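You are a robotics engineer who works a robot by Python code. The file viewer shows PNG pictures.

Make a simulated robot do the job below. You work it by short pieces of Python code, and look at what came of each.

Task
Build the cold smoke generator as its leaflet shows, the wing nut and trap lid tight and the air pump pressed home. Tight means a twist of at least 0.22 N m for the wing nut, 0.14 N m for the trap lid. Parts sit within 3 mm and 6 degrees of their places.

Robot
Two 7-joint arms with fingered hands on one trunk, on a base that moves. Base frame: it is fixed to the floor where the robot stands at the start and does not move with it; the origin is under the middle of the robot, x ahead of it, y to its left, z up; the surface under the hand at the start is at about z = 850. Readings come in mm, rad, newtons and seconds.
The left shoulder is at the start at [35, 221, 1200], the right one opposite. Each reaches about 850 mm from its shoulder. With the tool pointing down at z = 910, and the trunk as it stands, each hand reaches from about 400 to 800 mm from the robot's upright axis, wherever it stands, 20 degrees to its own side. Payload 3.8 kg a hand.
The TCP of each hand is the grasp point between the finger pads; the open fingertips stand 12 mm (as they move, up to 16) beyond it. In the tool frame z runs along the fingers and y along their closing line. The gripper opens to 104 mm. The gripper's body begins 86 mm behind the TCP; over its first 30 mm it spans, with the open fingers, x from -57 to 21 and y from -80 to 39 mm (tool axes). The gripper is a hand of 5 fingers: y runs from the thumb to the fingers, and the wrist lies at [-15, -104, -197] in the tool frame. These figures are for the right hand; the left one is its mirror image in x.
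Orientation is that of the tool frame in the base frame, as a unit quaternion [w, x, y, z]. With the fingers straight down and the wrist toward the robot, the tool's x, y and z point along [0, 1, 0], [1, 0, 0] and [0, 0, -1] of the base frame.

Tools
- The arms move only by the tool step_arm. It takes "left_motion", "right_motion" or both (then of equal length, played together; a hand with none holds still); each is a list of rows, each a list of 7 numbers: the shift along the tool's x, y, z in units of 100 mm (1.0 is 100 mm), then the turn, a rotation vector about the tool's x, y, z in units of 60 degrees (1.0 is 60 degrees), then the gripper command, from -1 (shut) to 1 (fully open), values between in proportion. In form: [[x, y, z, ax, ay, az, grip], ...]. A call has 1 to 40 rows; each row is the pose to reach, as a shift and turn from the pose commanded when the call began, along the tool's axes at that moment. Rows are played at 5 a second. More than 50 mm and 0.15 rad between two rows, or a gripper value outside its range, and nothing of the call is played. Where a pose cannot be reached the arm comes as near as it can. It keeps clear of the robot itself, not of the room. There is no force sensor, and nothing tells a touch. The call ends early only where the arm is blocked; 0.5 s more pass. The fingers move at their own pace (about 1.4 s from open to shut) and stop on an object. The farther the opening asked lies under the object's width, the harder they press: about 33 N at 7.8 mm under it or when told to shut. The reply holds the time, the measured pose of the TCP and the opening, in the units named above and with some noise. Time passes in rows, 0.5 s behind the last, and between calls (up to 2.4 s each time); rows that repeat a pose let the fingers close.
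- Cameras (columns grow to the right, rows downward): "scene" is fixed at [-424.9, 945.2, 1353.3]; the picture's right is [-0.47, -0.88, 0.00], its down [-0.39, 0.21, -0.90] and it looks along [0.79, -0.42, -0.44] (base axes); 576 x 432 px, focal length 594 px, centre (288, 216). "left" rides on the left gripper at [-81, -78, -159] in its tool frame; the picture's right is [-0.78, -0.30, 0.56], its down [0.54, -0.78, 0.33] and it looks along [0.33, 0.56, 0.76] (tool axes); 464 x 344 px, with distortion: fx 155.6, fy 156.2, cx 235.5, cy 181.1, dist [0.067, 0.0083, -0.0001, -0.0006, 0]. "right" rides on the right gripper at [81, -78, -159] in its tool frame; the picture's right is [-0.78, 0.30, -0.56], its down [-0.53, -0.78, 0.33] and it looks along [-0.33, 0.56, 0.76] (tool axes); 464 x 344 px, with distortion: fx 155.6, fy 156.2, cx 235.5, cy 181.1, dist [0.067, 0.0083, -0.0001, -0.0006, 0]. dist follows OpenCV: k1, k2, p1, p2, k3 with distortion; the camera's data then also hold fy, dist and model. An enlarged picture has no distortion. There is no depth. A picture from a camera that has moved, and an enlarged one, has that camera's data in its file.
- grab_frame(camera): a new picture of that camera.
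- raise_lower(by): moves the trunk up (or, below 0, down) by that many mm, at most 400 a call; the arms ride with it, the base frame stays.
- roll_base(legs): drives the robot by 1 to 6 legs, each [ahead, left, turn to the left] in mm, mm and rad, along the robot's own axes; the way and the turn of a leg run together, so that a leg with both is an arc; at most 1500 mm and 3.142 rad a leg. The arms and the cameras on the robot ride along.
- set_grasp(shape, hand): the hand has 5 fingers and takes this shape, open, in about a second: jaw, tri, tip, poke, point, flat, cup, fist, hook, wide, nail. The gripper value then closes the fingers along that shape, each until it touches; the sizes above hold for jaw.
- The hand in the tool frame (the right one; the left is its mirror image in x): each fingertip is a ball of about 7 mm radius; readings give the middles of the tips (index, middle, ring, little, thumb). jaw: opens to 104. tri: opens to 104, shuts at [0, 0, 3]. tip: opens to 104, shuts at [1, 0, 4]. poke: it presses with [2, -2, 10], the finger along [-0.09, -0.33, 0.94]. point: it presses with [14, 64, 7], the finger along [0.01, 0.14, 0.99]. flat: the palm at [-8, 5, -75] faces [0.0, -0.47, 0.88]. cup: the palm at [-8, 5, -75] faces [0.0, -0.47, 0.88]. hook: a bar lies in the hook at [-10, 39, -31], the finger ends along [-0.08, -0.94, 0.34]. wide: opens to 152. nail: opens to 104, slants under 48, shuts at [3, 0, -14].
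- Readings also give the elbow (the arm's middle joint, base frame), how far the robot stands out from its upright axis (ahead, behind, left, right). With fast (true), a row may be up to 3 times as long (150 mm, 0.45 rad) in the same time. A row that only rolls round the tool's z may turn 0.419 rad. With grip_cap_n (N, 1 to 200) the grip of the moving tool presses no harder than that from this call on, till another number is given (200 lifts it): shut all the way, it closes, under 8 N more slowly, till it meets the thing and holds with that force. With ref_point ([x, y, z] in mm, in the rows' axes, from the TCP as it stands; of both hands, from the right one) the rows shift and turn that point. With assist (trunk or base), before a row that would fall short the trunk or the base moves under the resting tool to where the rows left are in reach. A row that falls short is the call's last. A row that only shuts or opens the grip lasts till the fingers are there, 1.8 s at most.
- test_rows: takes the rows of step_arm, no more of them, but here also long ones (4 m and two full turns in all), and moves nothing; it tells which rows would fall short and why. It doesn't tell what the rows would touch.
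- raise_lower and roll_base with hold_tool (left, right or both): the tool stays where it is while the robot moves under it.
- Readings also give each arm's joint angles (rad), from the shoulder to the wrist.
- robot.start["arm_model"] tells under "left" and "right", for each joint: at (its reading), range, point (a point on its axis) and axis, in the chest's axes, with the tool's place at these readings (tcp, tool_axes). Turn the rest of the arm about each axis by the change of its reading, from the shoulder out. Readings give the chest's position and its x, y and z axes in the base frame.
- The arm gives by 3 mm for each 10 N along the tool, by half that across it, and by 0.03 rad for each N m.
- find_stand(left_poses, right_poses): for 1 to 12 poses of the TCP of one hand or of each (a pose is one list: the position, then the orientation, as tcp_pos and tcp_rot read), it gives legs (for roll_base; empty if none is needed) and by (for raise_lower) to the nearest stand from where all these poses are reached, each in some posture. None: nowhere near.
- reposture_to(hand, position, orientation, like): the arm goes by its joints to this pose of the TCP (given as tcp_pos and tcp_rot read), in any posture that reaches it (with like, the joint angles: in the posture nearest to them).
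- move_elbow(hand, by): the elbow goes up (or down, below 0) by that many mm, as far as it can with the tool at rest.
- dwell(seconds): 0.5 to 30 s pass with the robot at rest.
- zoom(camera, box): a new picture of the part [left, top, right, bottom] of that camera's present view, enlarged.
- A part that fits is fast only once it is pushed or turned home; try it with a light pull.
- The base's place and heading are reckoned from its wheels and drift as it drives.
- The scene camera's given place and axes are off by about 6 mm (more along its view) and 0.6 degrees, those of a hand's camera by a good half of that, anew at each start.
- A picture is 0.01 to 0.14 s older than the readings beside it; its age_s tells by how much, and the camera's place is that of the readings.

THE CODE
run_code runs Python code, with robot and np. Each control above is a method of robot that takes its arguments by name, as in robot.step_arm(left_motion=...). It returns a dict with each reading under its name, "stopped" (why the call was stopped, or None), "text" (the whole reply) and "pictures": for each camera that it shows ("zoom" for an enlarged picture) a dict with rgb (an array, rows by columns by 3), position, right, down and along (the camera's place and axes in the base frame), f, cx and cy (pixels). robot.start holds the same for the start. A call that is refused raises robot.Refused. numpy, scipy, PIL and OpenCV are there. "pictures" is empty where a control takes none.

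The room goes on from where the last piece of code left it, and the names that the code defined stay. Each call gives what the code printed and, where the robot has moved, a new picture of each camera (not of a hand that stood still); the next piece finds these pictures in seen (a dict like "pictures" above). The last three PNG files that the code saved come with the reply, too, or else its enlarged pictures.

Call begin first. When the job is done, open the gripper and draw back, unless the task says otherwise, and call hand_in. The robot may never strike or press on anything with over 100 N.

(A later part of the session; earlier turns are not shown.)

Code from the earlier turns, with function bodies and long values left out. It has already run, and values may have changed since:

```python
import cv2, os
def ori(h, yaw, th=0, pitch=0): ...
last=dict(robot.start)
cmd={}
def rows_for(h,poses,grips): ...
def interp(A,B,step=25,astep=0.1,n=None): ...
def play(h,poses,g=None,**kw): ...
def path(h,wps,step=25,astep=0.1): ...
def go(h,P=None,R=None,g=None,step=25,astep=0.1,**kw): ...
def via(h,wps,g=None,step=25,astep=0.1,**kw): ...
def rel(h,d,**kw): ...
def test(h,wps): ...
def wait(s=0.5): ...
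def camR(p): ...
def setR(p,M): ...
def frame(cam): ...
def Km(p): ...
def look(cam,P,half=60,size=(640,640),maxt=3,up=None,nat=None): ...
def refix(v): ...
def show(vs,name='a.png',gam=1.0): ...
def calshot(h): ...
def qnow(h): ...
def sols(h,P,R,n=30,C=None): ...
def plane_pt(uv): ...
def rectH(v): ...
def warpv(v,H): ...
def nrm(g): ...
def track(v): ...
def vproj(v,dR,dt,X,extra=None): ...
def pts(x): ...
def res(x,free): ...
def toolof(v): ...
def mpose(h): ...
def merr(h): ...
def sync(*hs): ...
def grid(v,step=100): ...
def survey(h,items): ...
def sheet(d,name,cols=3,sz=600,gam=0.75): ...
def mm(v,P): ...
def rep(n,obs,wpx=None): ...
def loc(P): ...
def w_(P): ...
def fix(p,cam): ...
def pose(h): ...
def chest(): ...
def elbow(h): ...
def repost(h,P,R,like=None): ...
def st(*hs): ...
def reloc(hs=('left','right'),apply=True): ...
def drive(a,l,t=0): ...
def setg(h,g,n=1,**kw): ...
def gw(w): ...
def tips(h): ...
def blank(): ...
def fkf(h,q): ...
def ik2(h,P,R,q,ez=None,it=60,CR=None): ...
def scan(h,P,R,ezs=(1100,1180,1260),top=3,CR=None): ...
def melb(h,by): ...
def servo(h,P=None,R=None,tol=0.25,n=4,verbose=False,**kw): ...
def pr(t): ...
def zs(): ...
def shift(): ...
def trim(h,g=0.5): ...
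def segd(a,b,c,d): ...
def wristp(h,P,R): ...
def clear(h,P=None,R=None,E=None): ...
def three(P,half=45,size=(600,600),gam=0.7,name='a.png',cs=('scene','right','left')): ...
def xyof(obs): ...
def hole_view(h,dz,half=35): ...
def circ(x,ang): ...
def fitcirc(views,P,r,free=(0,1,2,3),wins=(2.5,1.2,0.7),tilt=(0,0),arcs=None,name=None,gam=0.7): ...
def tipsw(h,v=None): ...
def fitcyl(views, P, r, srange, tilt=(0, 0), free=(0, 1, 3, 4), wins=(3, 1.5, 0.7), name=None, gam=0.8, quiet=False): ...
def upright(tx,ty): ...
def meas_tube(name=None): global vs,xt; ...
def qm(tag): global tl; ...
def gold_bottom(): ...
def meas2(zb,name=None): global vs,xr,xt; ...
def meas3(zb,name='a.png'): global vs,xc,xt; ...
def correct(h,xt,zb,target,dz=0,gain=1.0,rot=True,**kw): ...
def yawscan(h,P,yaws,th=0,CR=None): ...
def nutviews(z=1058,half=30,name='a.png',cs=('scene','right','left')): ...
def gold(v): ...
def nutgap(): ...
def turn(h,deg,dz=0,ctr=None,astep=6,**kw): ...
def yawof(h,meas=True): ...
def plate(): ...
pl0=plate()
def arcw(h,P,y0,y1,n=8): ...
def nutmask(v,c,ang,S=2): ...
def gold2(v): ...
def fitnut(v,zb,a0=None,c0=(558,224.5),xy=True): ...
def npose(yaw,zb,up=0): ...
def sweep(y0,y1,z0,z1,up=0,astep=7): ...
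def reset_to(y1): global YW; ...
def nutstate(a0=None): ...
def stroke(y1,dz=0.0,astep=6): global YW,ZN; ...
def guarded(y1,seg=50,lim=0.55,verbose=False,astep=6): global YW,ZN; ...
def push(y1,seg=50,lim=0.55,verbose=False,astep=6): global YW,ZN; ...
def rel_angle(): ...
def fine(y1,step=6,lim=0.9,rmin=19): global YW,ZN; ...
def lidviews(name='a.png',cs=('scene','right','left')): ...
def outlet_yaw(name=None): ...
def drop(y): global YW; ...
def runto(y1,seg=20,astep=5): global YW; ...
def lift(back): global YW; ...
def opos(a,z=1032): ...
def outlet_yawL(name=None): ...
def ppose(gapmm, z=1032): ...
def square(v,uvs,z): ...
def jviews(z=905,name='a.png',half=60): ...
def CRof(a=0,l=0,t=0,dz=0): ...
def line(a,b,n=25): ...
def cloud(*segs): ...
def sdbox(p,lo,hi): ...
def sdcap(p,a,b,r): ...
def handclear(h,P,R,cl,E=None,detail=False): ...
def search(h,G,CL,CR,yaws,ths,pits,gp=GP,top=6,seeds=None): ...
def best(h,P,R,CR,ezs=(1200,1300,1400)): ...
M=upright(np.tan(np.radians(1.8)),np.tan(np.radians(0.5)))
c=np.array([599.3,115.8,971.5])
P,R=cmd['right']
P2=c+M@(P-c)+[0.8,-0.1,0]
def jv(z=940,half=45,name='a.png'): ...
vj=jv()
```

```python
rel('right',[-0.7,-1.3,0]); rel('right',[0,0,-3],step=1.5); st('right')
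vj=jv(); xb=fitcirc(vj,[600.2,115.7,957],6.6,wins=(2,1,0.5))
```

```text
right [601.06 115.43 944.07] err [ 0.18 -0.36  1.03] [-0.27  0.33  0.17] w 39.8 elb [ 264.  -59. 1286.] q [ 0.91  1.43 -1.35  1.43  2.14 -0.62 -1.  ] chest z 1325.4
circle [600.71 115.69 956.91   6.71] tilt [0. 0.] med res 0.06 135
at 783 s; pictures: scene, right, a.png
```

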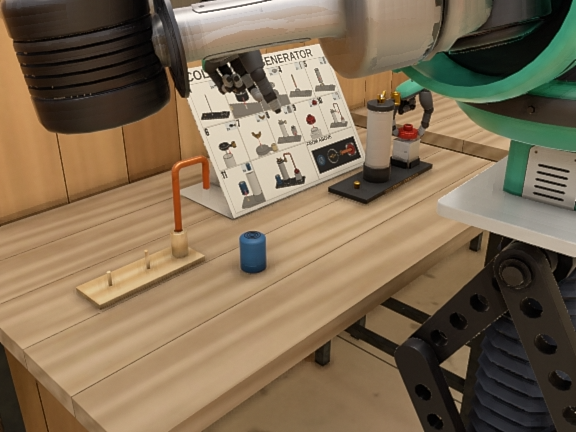

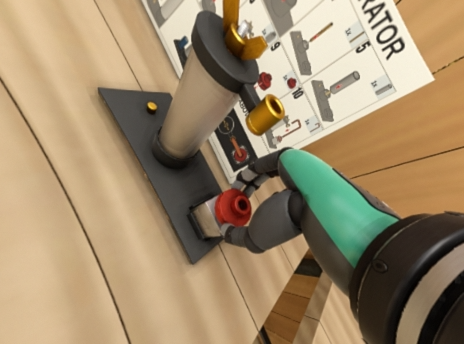

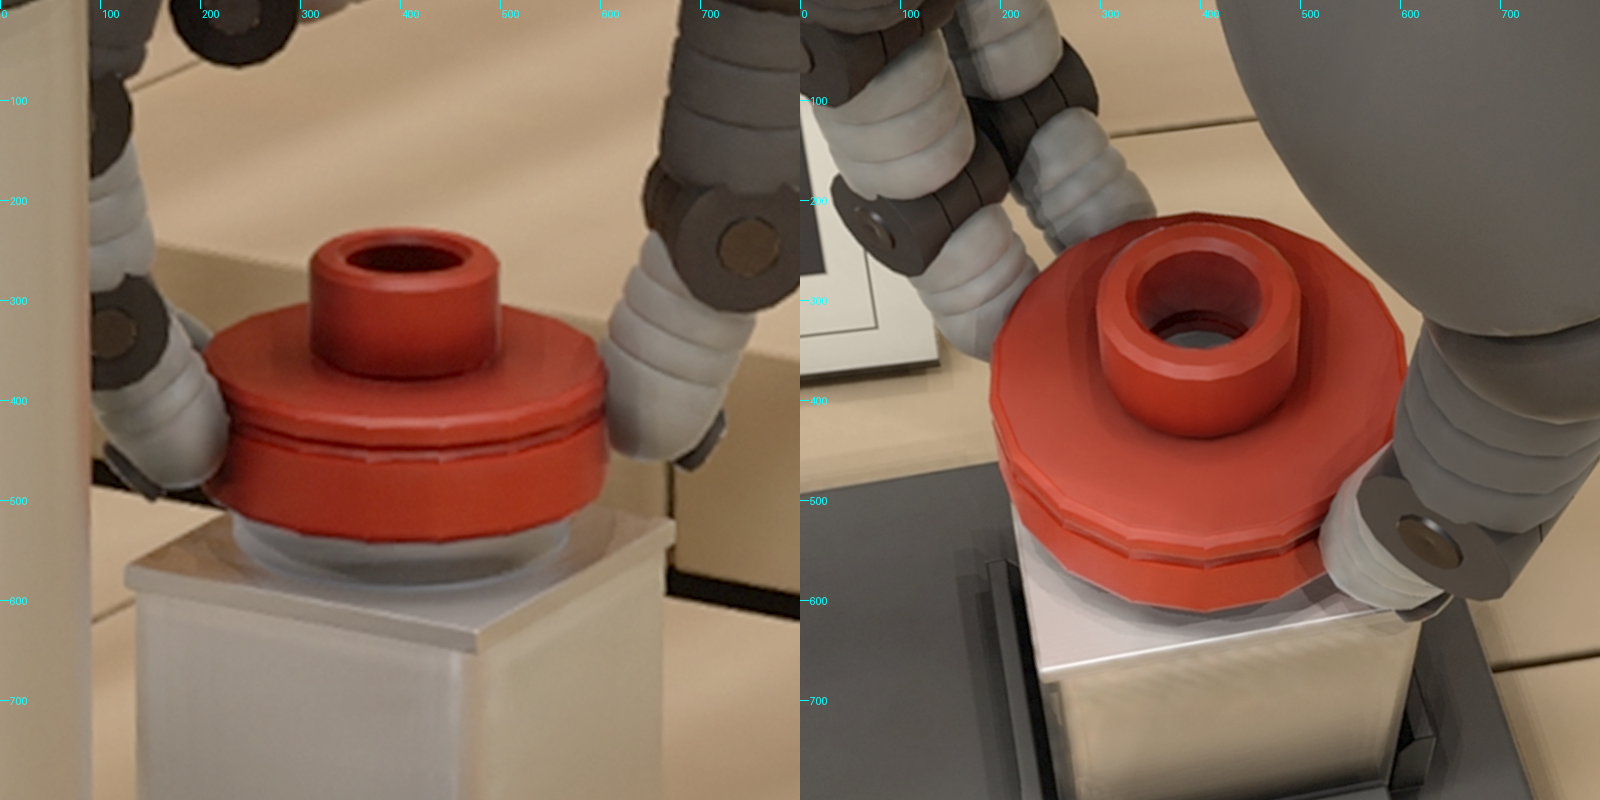

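```python
def lidz(z0,name=None):
    v=look('scene',[600.2,115.5,940],45,(800,800),maxt=2)
    im=v['rgb'].astype(float); red=(im[...,0]-1.9*im[...,1]).clip(0,40)/40
    red=cv2.GaussianBlur(red,(0,0),1.0)
    # boss centre column and its top row, lid bottom row
    rows=np.where(red[:,370:430].mean(1)>0.5)[0]; t=rows[0]
    band=red[t+55:t+70].mean(0); c=np.where(band[250:560]>0.5)[0]+250; u=(c[0]+c[-1])/2
    col=red[:,int(u)-25:int(u)+25].mean(1); top=t-8+(1-col[t-8:t+6]).sum(); b=np.where(col>0.5)[0][-1]; bot=b-6+col[b-6:b+8].sum()
    k=mm(v,[600.2,115.5,940])
    return v,np.round([(u-400)*k,940-(top-400)*k/0.955,940-(bot-400)*k/0.955],2)
print(lidz(0)[1])
for i in range(4):
    rel('right',[0,0.1,-1.5]); v,m=lidz(0); print(cmd['right'][0],merr('right'),m)
vj=jv()
```

```text
[  0.45 960.06 923.2 ]
[600.88 115.88 941.54] (array([ 0.36, -0.77, -0.15]), array([-0.18,  0.39,  0.09])) [  0.39 958.59 921.97]
[600.88 115.98 940.04] (array([ 0.73, -0.84,  0.9 ]), array([-0.17,  0.36,  0.1 ])) [  0.06 958.54 921.95]
[600.88 116.08 938.54] (array([ 0.45, -1.16,  3.04]), array([-0.24,  0.43,  0.04])) [ -0.11 958.51 921.95]
[600.88 116.18 937.04] (array([ 0.53, -1.21,  3.55]), array([-0.22,  0.23, -0.06])) [ -0.11 958.5  921.94]
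at 785 s; pictures: scene, a.png
```

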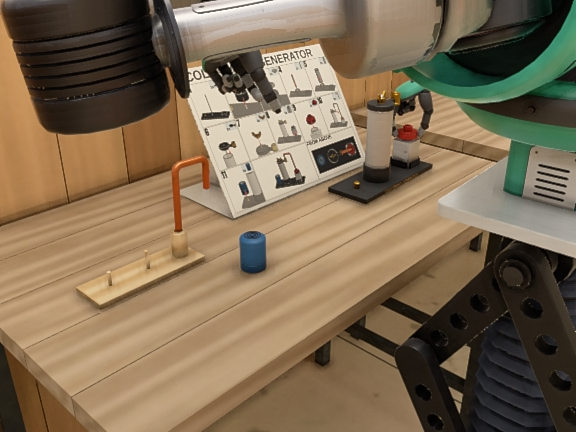

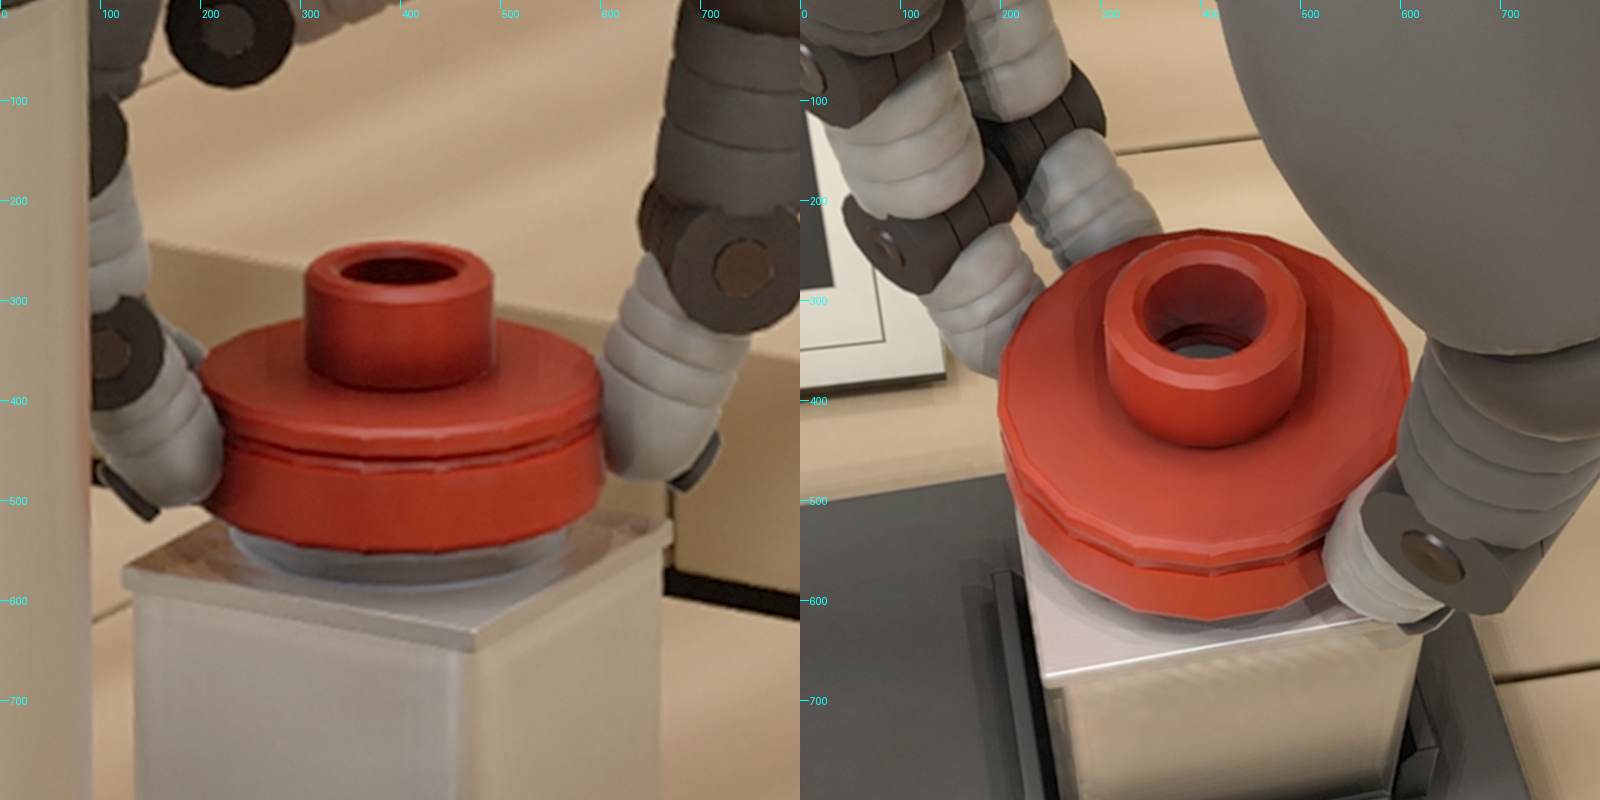

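```python
rel('right',[-0.2,0.3,1.8])
def yawof(h): 
    R=cmd[h][1]; return np.degrees(np.arctan2(R[1,1],R[0,1]))
CT=cmd['right'][0]+[-0.9,0.4,0]; ctool=cmd['right'][1].T@(CT-cmd['right'][0])
def twist(deg,dz=0,astep=5,**kw):
    P,R=cmd['right']; turn('right',deg,dz,ctr=P+R@ctool,astep=astep,**kw)
    e,a=merr('right'); v,m=lidz(0); print('yaw %.1f'%yawof('right'),'cmd',cmd['right'][0],'err',e,a,'w',last['right_gripper_width'],'lid',m); return v
twist(-25); twist(-25)
vj=jv()
```

```text
yaw 30.0 cmd [600.42 116.14 938.84] err [ 0.74 -1.    1.74] [-0.18  0.03  0.11] w 39.1 lid [ -0.06 958.24 921.72]
yaw 5.0 cmd [600.05 115.94 938.84] err [ 0.38 -2.05  1.32] [-0.1   0.19  0.09] w 38.7 lid [  0.   958.03 921.49]
at 788 s; pictures: scene, right, a.png
```

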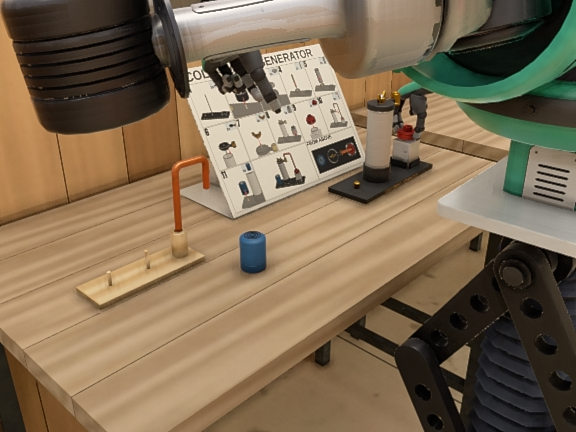

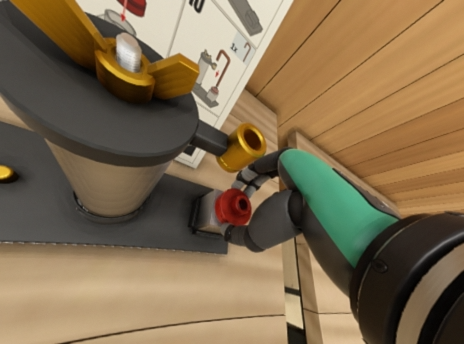

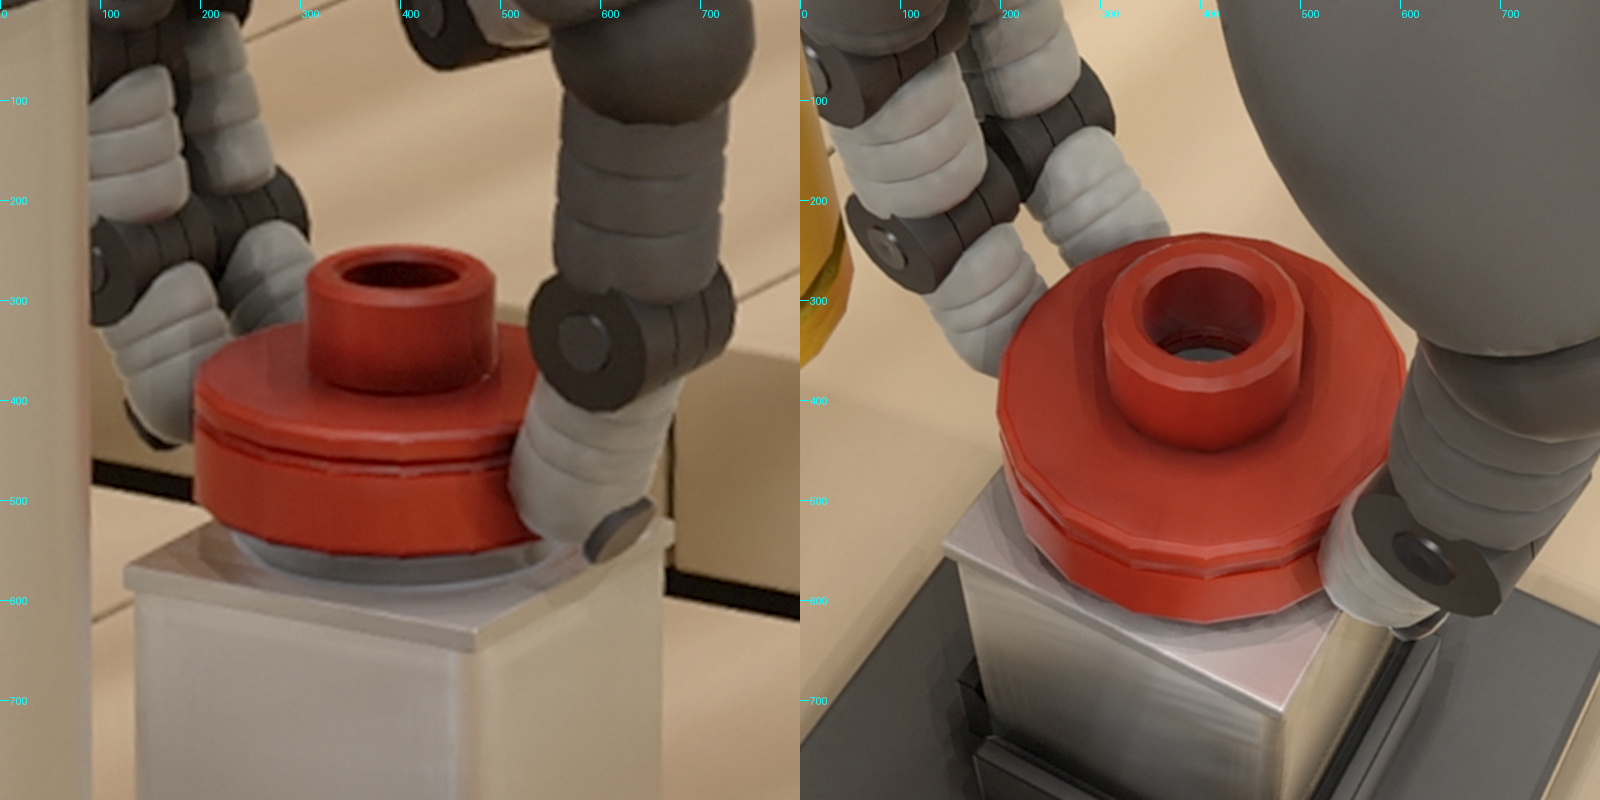

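```python
def regrasp(y,z,cap=12,xy=(600.6,116.3)):
    setg('right',gw(58),1)
    R=ori('right',y); P=np.array([xy[0],xy[1],z])
    go('right',P,R,astep=0.15); e0=merr('right'); setg('right',gw(48),1,grip_cap_n=cap); setg('right',-1,2)
    print('regrasp: free err',e0,'w',last['right_gripper_width'])
ctool=np.array([0,0,0.])
regrasp(65,940.3); twist(-28,-0.5); twist(-27,-0.3)
regrasp(65,939.8); twist(-28,-0.5); twist(-27,-0.3)
vj=jv()
```

```text
regrasp: free err (array([-0.58, -0.47, -0.74]), array([0.06, 0.04, 0.22])) w 39.8
yaw 37.0 cmd [600.6 116.3 939.8] err [-0.39 -0.96 -0.25] [0.18 0.1  0.25] w 38.6 lid [ -0.11 958.04 921.6 ]
yaw 10.0 cmd [600.6 116.3 939.5] err [-0.12 -0.51 -0.47] [-0.01  0.12 -0.11] w 38.5 lid [ -0.22 957.76 921.28]
regrasp: free err (array([ 0.8 , -1.79, -0.26]), array([-0.06, -0.21,  0.06])) w 38.5
yaw 37.0 cmd [600.6 116.3 939.3] err [-0.89 -0.98  0.26] [0.04 0.12 0.08] w 39.1 lid [ -0.17 957.51 920.96]
yaw 10.0 cmd [600.6 116.3 939. ] err [ 0.91 -1.55 -0.16] [ 0.11  0.08 -0.16] w 39.1 lid [ -0.11 957.32 920.79]
at 807 s; pictures: scene, right, a.png
```

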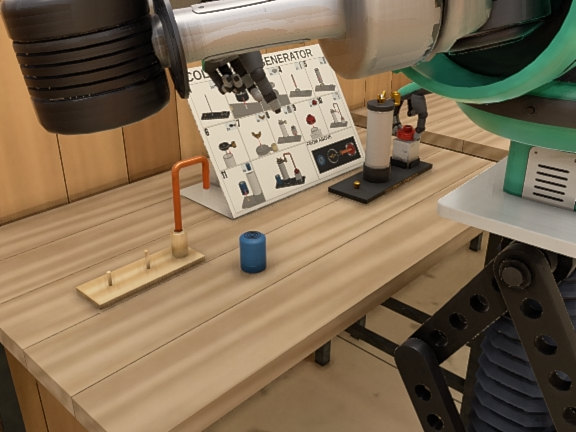

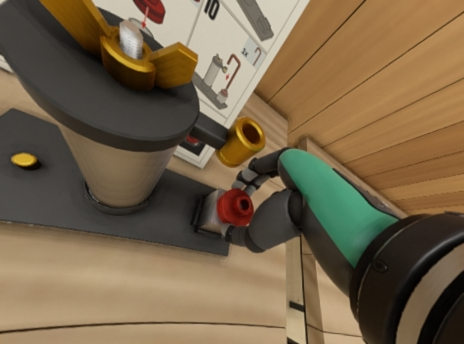

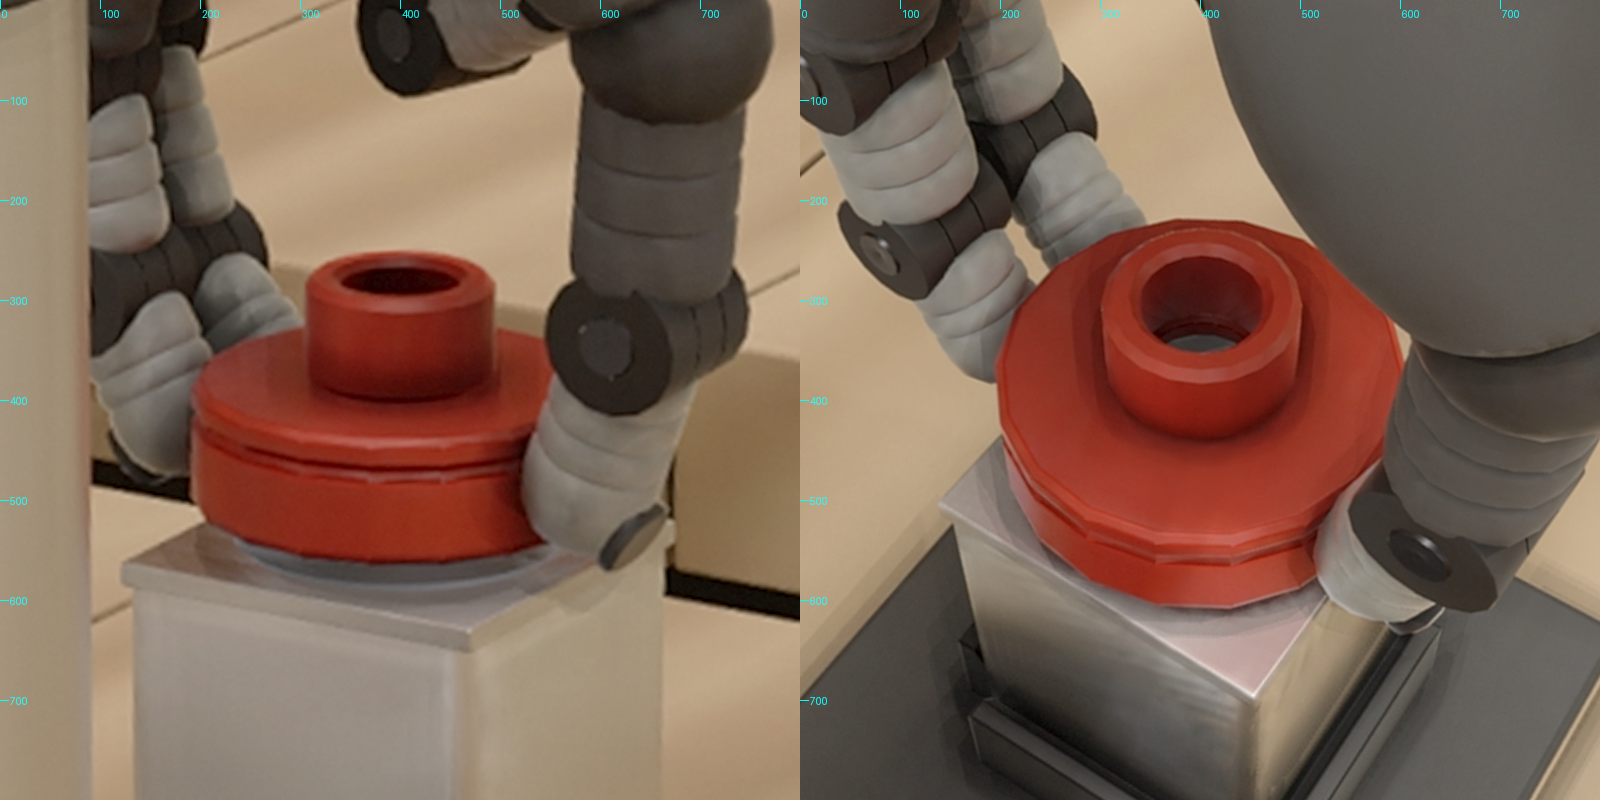

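```python
z=939.4
for k in range(3):
    regrasp(65,z); 
    stop=False
    for d in (-19,-18,-18):
        twist(d,-0.2)
        if merr('right')[1][2]>0.45: stop=True; break
    z-=0.45
    if stop: break
vj=jv()
```

```text
regrasp: free err (array([ 1.03, -0.78, -1.07]), array([ 0.3 , -0.18,  0.24])) w 38.2
yaw 46.0 cmd [600.6 116.3 939.2] err [-0.02 -1.04 -0.43] [ 0.06  0.27 -0.12] w 37.8 lid [ -0.11 957.12 920.62]
yaw 28.0 cmd [600.6 116.3 939. ] err [ 0.16 -0.47 -0.64] [-0.03 -0.13 -0.09] w 37.6 lid [ -0.22 956.98 920.47]
yaw 10.0 cmd [600.6 116.3 938.8] err [ 0.21 -1.64  0.27] [-0.16  0.08 -0.17] w 37.6 lid [  0.79 957.54 921.47]
regrasp: free err (array([-0.69, -2.08, -1.86]), array([-0.03,  0.1 ,  0.13])) w 40.3
yaw 46.0 cmd [600.6  116.3  938.75] err [ 0.02 -2.42 -1.37] [ 0.13  0.11 -0.  ] w 40.0 lid [  1.18 957.12 920.54]
yaw 28.0 cmd [600.6  116.3  938.55] err [-0.82 -0.62  0.48] [-0.2  -0.   -0.14] w 40.1 lid [  0.56 956.84 920.22]
yaw 10.0 cmd [600.6  116.3  938.35] err [-0.56 -0.54 -0.83] [ 0.09 -0.08  0.26] w 40.1 lid [  0.11 956.9  920.14]
regrasp: free err (array([ 0.95, -0.46,  0.66]), array([0.1 , 0.06, 0.11])) w 39.5
yaw 46.0 cmd [600.6 116.3 938.3] err [ 0.24 -0.19  0.41] [ 0.35 -0.   -0.1 ] w 40.0 lid [ -0.62 956.19 919.68]
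yaw 28.0 cmd [600.6 116.3 938.1] err [1.15 0.19 1.45] [0.23 0.12 0.03] w 40.0 lid [ -0.51 956.13 919.62]
yaw 10.0 cmd [600.6 116.3 937.9] err [-0.51 -0.81  0.49] [ 0.04 -0.02  0.  ] w 39.6 lid [ -0.34 955.98 919.53]
at 837 s; pictures: scene, a.png
```

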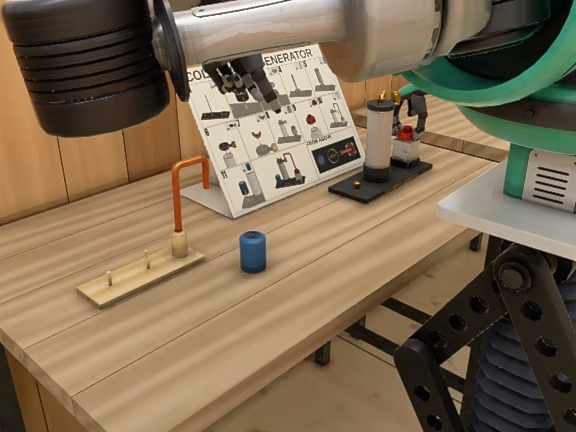

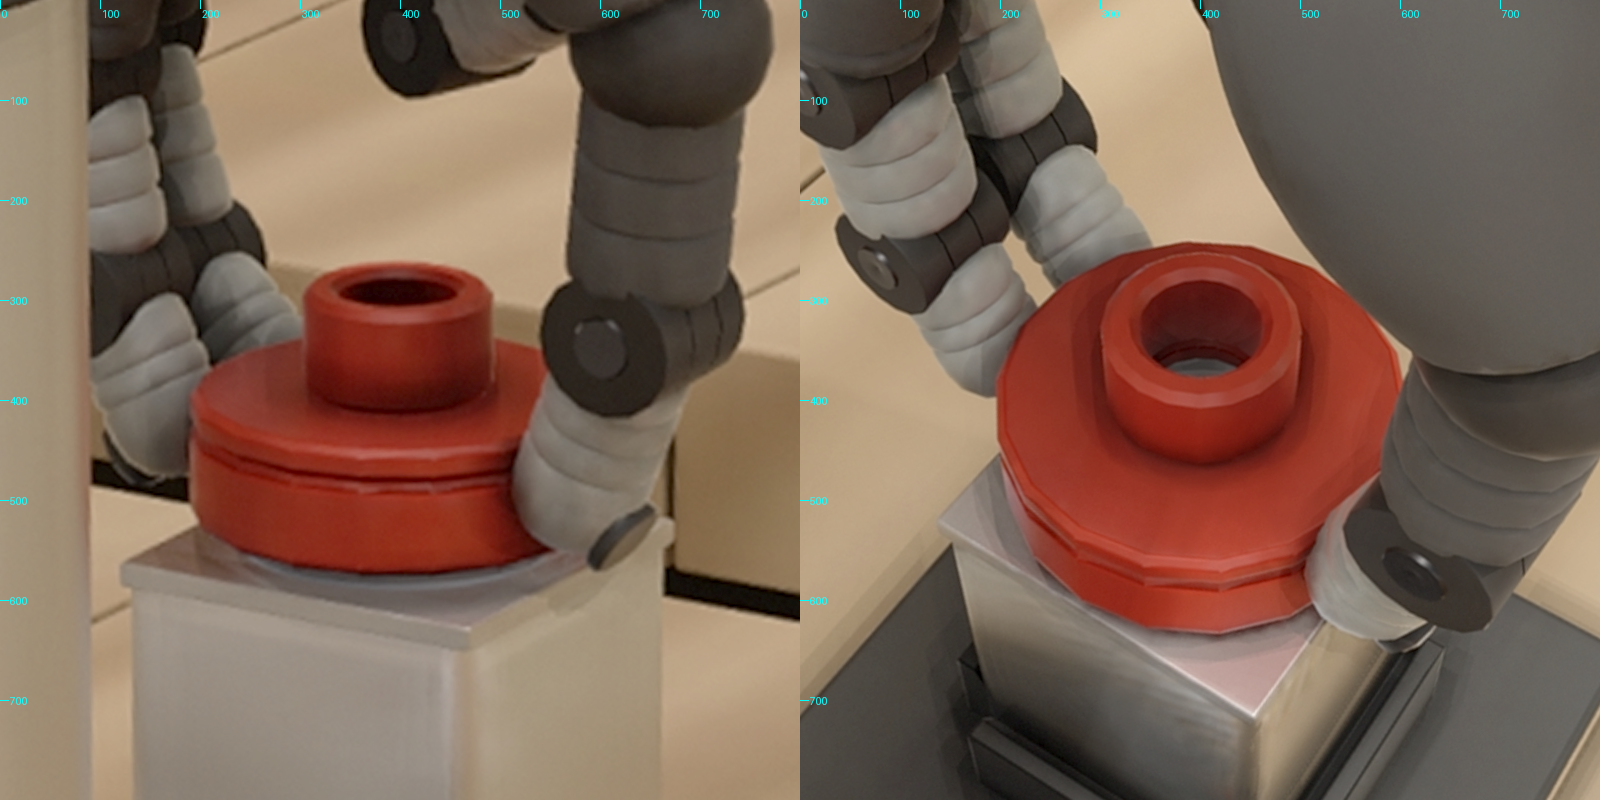

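```python
z=938.0
for k in range(3):
    regrasp(65,z,cap=18,xy=(600.4,116.0)); 
    stop=False
    for d in (-19,-18,-18):
        twist(d,-0.25)
        if merr('right')[1][2]>0.45: stop=True; break
    z-=0.45
    if stop: break
vj=jv()
```

```text
regrasp: free err (array([ 0.17, -2.42, -0.84]), array([-0.12, -0.02, -0.08])) w 37.6
yaw 46.0 cmd [600.4  116.   937.75] err [ 0.66 -1.3  -0.19] [-0.09  0.28  0.  ] w 37.3 lid [ -0.11 955.81 919.32]
yaw 28.0 cmd [600.4 116.  937.5] err [ 0.81 -1.98 -0.59] [-0.19  0.06  0.02] w 37.3 lid [ -0.17 955.74 919.25]
yaw 10.0 cmd [600.4  116.   937.25] err [ 0.25 -0.98  1.31] [-0.05  0.06  0.16] w 37.6 lid [ -0.11 955.67 919.21]
regrasp: free err (array([-0.27, -0.41,  0.28]), array([0.15, 0.04, 0.06])) w 37.9
yaw 46.0 cmd [600.4 116.  937.3] err [ 1.   -0.17  0.1 ] [-0.05  0.15  0.01] w 37.8 lid [ -1.01 956.14 919.96]
yaw 28.0 cmd [600.4  116.   937.05] err [ 0.58 -0.12  0.45] [-0.01  0.05 -0.06] w 37.3 lid [ -0.22 955.95 919.88]
yaw 10.0 cmd [600.4 116.  936.8] err [ 0.45 -0.32 -0.83] [ 0.06  0.04 -0.23] w 37.3 lid [ -0.22 955.39 919.09]
regrasp: free err (array([ 0.28, -0.73, -1.05]), array([-0.32,  0.08, -0.06])) w 38.2
yaw 46.0 cmd [600.4  116.   936.85] err [-1.34 -1.82 -0.73] [-0.18  0.24  0.23] w 37.9 lid [ -0.17 954.91 918.46]
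yaw 28.0 cmd [600.4 116.  936.6] err [ 0.43 -1.64  0.48] [-0.02  0.29 -0.05] w 36.9 lid [  0.22 955.06 918.84]
yaw 10.0 cmd [600.4  116.   936.35] err [ 0.98 -1.11  0.77] [0.03 0.03 0.2 ] w 36.5 lid [  0.34 954.95 918.71]
at 864 s; pictures: scene, right, a.png
```

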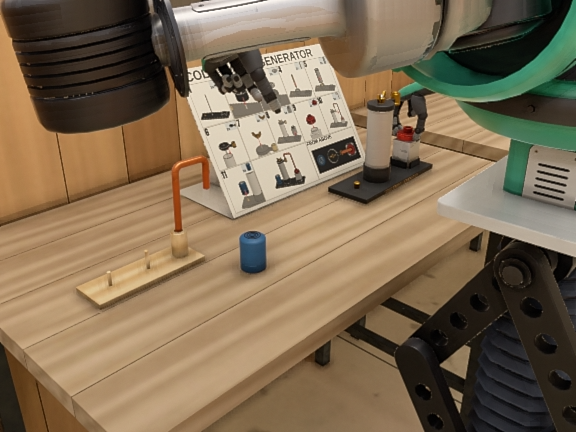

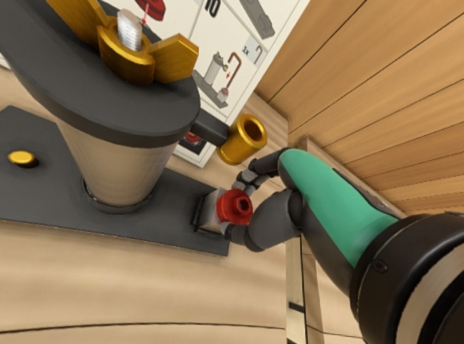

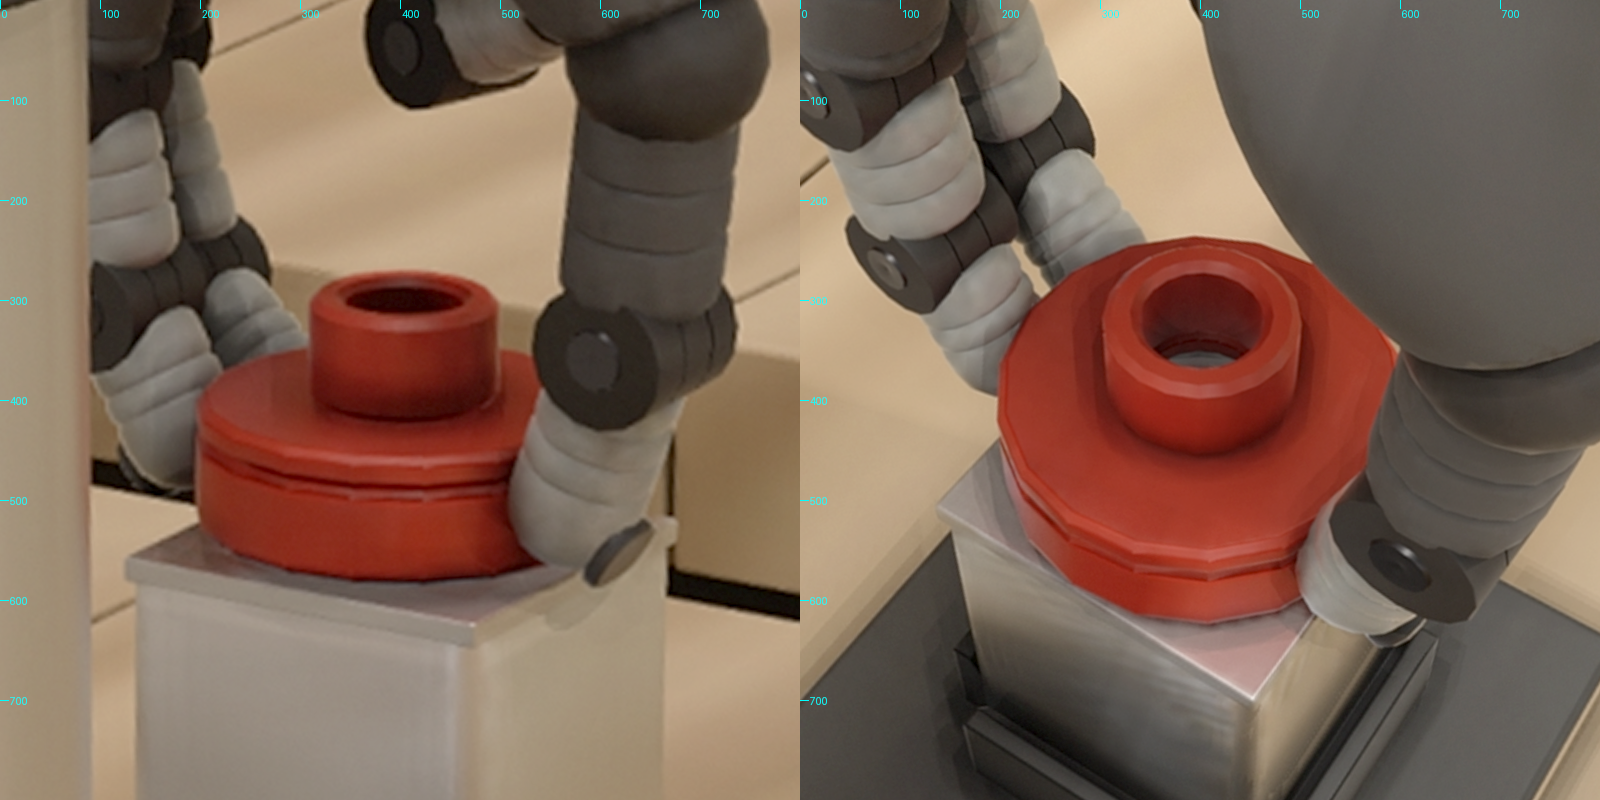

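```python
z=937.0
for k in range(3):
    regrasp(65,z,cap=15,xy=(600.4,116.2)); 
    stop=False
    for d,dz in ((-14,-1.0),(-14,-0.2),(-14,-0.15),(-13,-0.15)):
        twist(d,dz)
        if merr('right')[1][2]>0.5: stop=True; break
    z-=0.45
    if stop: break
vj=jv()
```

```text
regrasp: free err (array([ 0.49, -0.25,  0.51]), array([-0.19, -0.07,  0.12])) w 37.9
yaw 51.0 cmd [600.4 116.2 936. ] err [-0.03  0.09  0.55] [-0.18  0.06 -0.12] w 37.6 lid [ -0.11 954.54 918.01]
yaw 37.0 cmd [600.4 116.2 935.8] err [0.03 0.46 1.02] [-0.08  0.01  0.12] w 37.4 lid [ -0.17 954.38 917.89]
yaw 23.0 cmd [600.4  116.2  935.65] err [-0.24 -0.21  0.36] [0.09 0.01 0.23] w 37.0 lid [ -0.22 954.29 917.88]
yaw 10.0 cmd [600.4 116.2 935.5] err [-0.02  0.26  0.57] [-0.17 -0.05  0.28] w 37.2 lid [ -0.22 954.22 917.72]
regrasp: free err (array([-1.2 , -0.79,  1.05]), array([-0.1 ,  0.13,  0.02])) w 38.6
yaw 51.0 cmd [600.4  116.2  935.55] err [-0.31 -0.78  0.36] [0.02 0.25 0.69] w 37.5 lid [ -0.39 954.59 918.14]
at 882 s; pictures: scene, right, a.png
```

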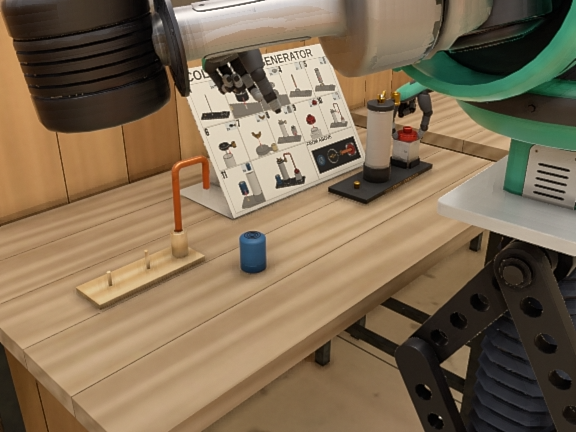

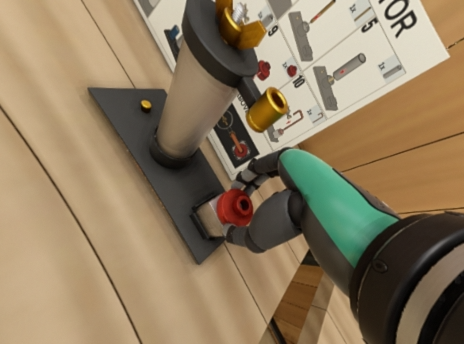

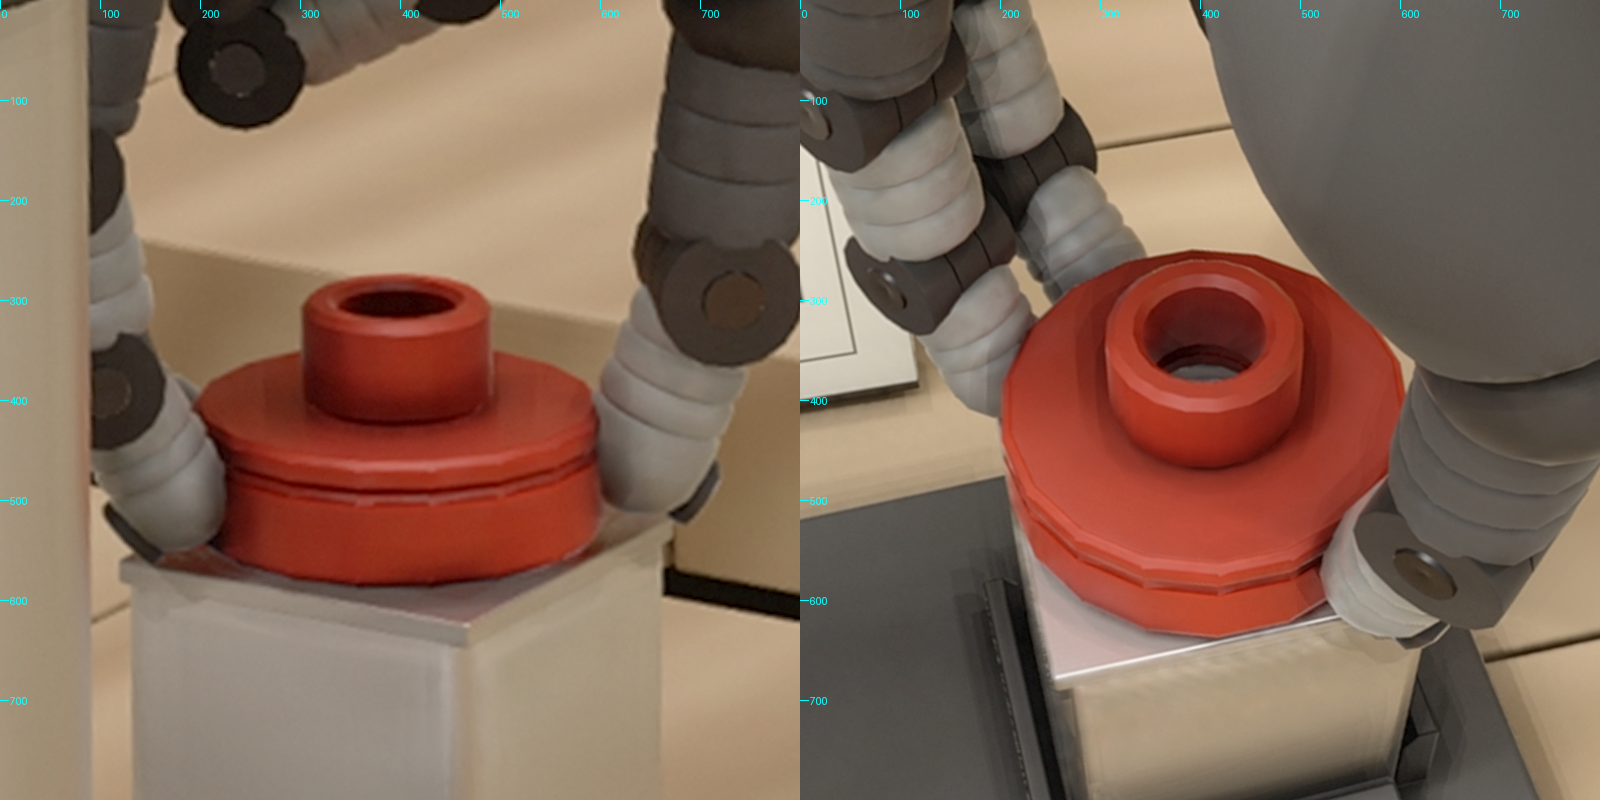

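```python
def strip():
    v=look('scene',[600.2,115.5,934],28,(900,420),maxt=2); return v['rgb']
ims=[strip()]; print(plate(), pl0)
for i in range(3):
    twist(-3,-0.25,astep=1.5); ims.append(strip())
show(np.vstack([np.hstack(ims[:2]),np.hstack(ims[2:])]),'a.png',.6); print(plate())
```

```text
{'position': array([-431.15,  943.26, 1357.65]), 'right': array([-0.59, -0.81,  0.  ]), 'down': array([-0.3 ,  0.22, -0.93]), 'along': array([ 0.75, -0.55, -0.37]), 'f': np.float64(3899.7279879676776), 'cx': 450.0, 'cy': 300.0, 'cam': 'scene', 'raw': (array([-424.9,  945.2, 1353.3]), array([[-0.47, -0.39,  0.79],
       [-0.88,  0.21, -0.42],
       [-0.  , -0.9 , -0.44]])), 'rel': array([[ 0.99, -0.06,  0.15],
       [ 0.07,  1.  , -0.07],
       [-0.14,  0.08,  0.99]]), 'rgb': array([[[ 92,  29,  22],
        [ 89,  32,  23],
        [129,  71,  62],
        ...,
        [174, 143, 107],
        [174, 143, 108],
        [173, 142, 107]],

       [[ 91,  34,  28],
        [ 83,  32,  25],
        [ 96,  49,  40],
        ...,
        [172, 142, 106],
        [173, 142, 107],
        [172, 141, 106]],

       [[ 68,  28,  22],
        [ 58,  24,  17],
        [ 52,  23,  15],
        ...,
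        [171, 141, 104],
        [172, 141, 106],
        [171, 140, 105]],

       ...,

       [[128, 103,  73],
        [113,  89,  63],
        [ 99,  76,  51],
        ...,
        [173, 142, 107],
        [173, 142, 108],
        [175, 143, 109]],

       [[107,  85,  58],
        [ 89,  67,  42],
        [ 78,  57,  32],
        ...,
        [173, 142, 108],
        [173, 142, 108],
        [175, 144, 109]],

       [[ 85,  64,  39],
        [ 84,  62,  36],
        [106,  83,  55],
        ...,
        [174, 143, 109],
        [173, 143, 108],
        [174, 144, 108]]], shape=(600, 900, 3), dtype=uint8)} {'position': array([-431.15,  943.26, 1357.65]), 'right': array([-0.59, -0.81,  0.  ]), 'down': array([-0.3 ,  0.22, -0.93]), 'along': array([ 0.75, -0.55, -0.37]), 'f': np.float64(3899.7279879676776), 'cx': 450.0, 'cy': 300.0, 'cam': 'scene', 'raw': (array([-424.9,  945.2, 1353.3]), array([[-0.47, -0.39,  0.79],
       [-0.88,  0.21, -0.42],
       [-0.  , -0.9 , -0.44]])), 'rel': array([[ 0.99, -0.06,  0.15],
       [ 0.07,  1.  , -0.07],
       [-0.14,  0.08,  0.99]]), 'rgb': array([[[ 90,  27,  21],
        [ 90,  30,  24],
        [128,  69,  59],
        ...,
        [174, 144, 108],
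        [173, 142, 107],
        [173, 141, 106]],

       [[ 89,  31,  26],
        [ 82,  30,  24],
        [ 98,  50,  41],
        ...,
        [173, 142, 106],
        [173, 142, 106],
        [174, 142, 106]],

       [[ 69,  28,  24],
        [ 57,  22,  17],
        [ 51,  21,  14],
        ...,
        [171, 140, 104],
        [170, 139, 104],
        [172, 140, 105]],

       ...,

       [[125, 101,  71],
        [110,  87,  59],
        [ 97,  76,  49],
        ...,
        [169, 139, 105],
        [167, 138, 104],
        [169, 139, 105]],

       [[105,  81,  55],
        [ 88,  66,  42],
        [ 77,  55,  31],
        ...,
        [169, 138, 104],
        [168, 139, 104],
        [169, 140, 105]],

       [[ 85,  63,  38],
        [ 82,  60,  35],
        [102,  79,  52],
        ...,
        [170, 139, 105],
        [170, 139, 105],
        [169, 139, 105]]], shape=(600, 900, 3), dtype=uint8)}
yaw 48.0 cmd [600.4 116.2 935.3] err [ 0.45 -0.47  1.13] [0.01 0.24 0.64] w 37.2 lid [ -0.45 954.53 918.05]
yaw 45.0 cmd [600.4  116.2  935.05] err [-0.11  0.94  1.78] [0.16 0.08 0.41] w 37.4 lid [ -0.17 954.38 918.06]
yaw 42.0 cmd [600.4 116.2 934.8] err [-0.16  1.07  1.64] [0.29 0.17 0.44] w 37.4 lid [ -0.17 954.46 918.16]
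{'position': array([-431.15,  943.26, 1357.65]), 'right': array([-0.59, -0.81,  0.  ]), 'down': array([-0.3 ,  0.22, -0.93]), 'along': array([ 0.75, -0.55, -0.37]), 'f': np.float64(3899.7279879676776), 'cx': 450.0, 'cy': 300.0, 'cam': 'scene', 'raw': (array([-424.9,  945.2, 1353.3]), array([[-0.47, -0.39,  0.79],
       [-0.88,  0.21, -0.42],
       [-0.  , -0.9 , -0.44]])), 'rel': array([[ 0.99, -0.06,  0.15],
       [ 0.07,  1.  , -0.07],
       [-0.14,  0.08,  0.99]]), 'rgb': array([[[ 92,  28,  22],
        [ 91,  32,  25],
        [128,  70,  60],
        ...,
        [175, 143, 108],
        [174, 143, 108],
        [173, 142, 108]],

       [[ 90,  32,  26],
        [ 83,  32,  26],
        [ 96,  50,  41],
        ...,
        [173, 141, 107],
        [174, 142, 107],
        [173, 142, 106]],

       [[ 70,  29,  25],
        [ 56,  23,  17],
        [ 52,  24,  17],
        ...,
        [172, 140, 105],
        [173, 140, 104],
        [173, 141, 105]],

       ...,

       [[129, 103,  74],
        [114,  89,  62],
        [101,  77,  51],
        ...,
        [173, 142, 107],
        [173, 142, 107],
        [174, 142, 107]],

       [[105,  82,  57],
        [ 89,  66,  42],
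        [ 78,  56,  31],
        ...,
        [174, 143, 109],
        [174, 142, 109],
        [173, 142, 107]],

       [[ 87,  64,  39],
        [ 83,  61,  36],
        [105,  82,  55],
        ...,
        [175, 144, 109],
        [174, 143, 108],
        [174, 143, 108]]], shape=(600, 900, 3), dtype=uint8)}
at 884 s; pictures: scene, right, a.png
```

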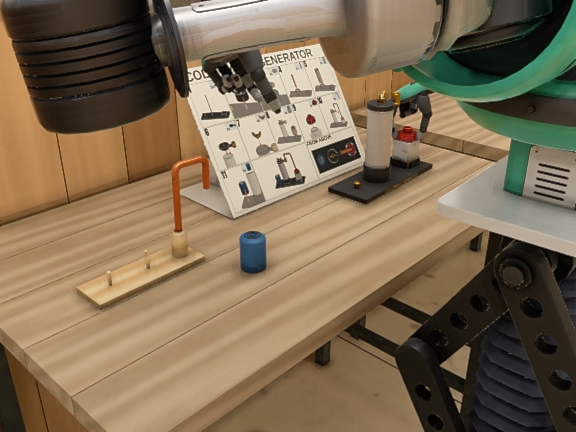

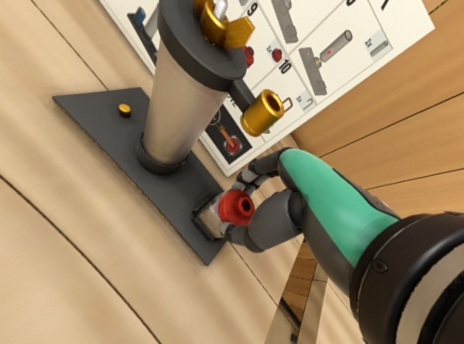

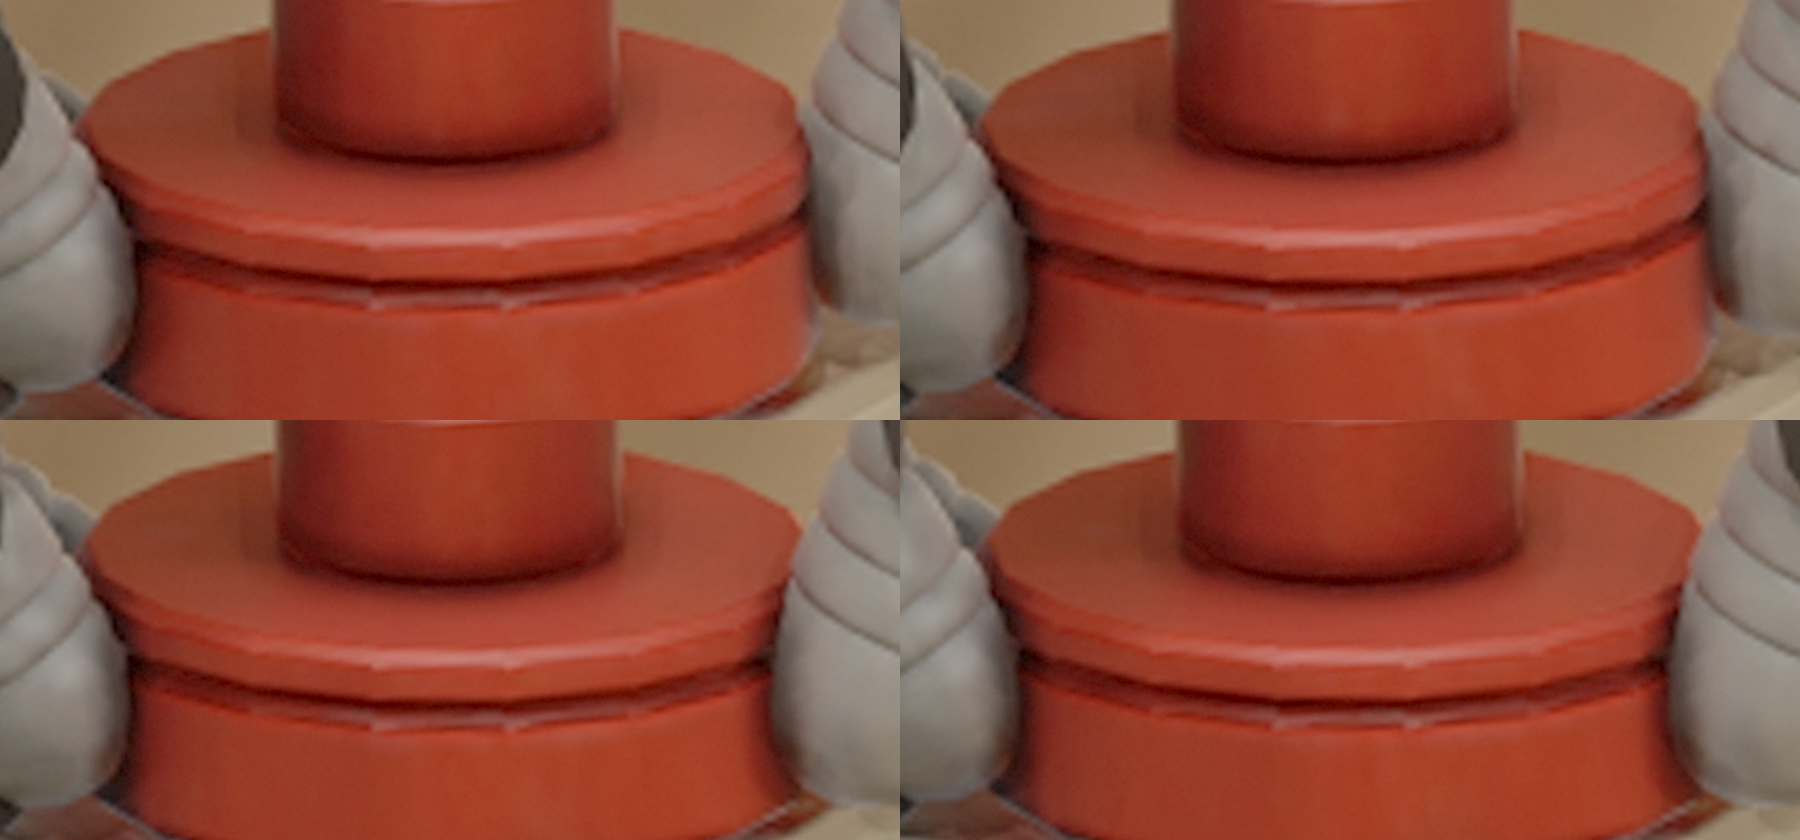

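```python
regrasp(45,937.2,cap=25,xy=(600.4,116.2)); 
def lagm(n=4):
    a=[]
    for i in range(n): wait(0.5); a.append(merr('right')[1][2])
    return np.round(np.mean(a),2), np.round(a,2)
print(lagm())
ims=[strip()]
for i in range(3):
    twist(-2.5,-0.4,astep=1.25); ims.append(strip()); print(lagm(2))
    if merr('right')[1][2]>1.3: break
while len(ims)<4: ims.append(ims[-1])
show(np.vstack([np.hstack(ims[:2]),np.hstack(ims[2:])]),'a.png',.6)
```

```text
regrasp: free err (array([ 1.64, -0.99,  0.8 ]), array([-0.03,  0.21,  0.11])) w 34.8
(np.float64(0.03), array([0.03, 0.03, 0.04, 0.04]))
yaw 42.5 cmd [600.4 116.2 936.8] err [ 0.04 -1.14  1.22] [-0.23  0.21  0.16] w 34.7 lid [ -0.22 955.45 919.08]
(np.float64(0.22), array([0.22, 0.22]))
yaw 40.0 cmd [600.4 116.2 936.4] err [-0.    0.04  1.53] [-0.2   0.16  0.27] w 34.5 lid [ -0.39 955.38 919.15]
(np.float64(0.38), array([0.37, 0.38]))
yaw 37.5 cmd [600.4 116.2 936. ] err [-0.05 -0.04  0.71] [-0.07  0.01  0.74] w 34.2 lid [  0.   955.07 918.74]
(np.float64(0.79), array([0.78, 0.79]))
at 897 s; pictures: scene, right, a.png
```

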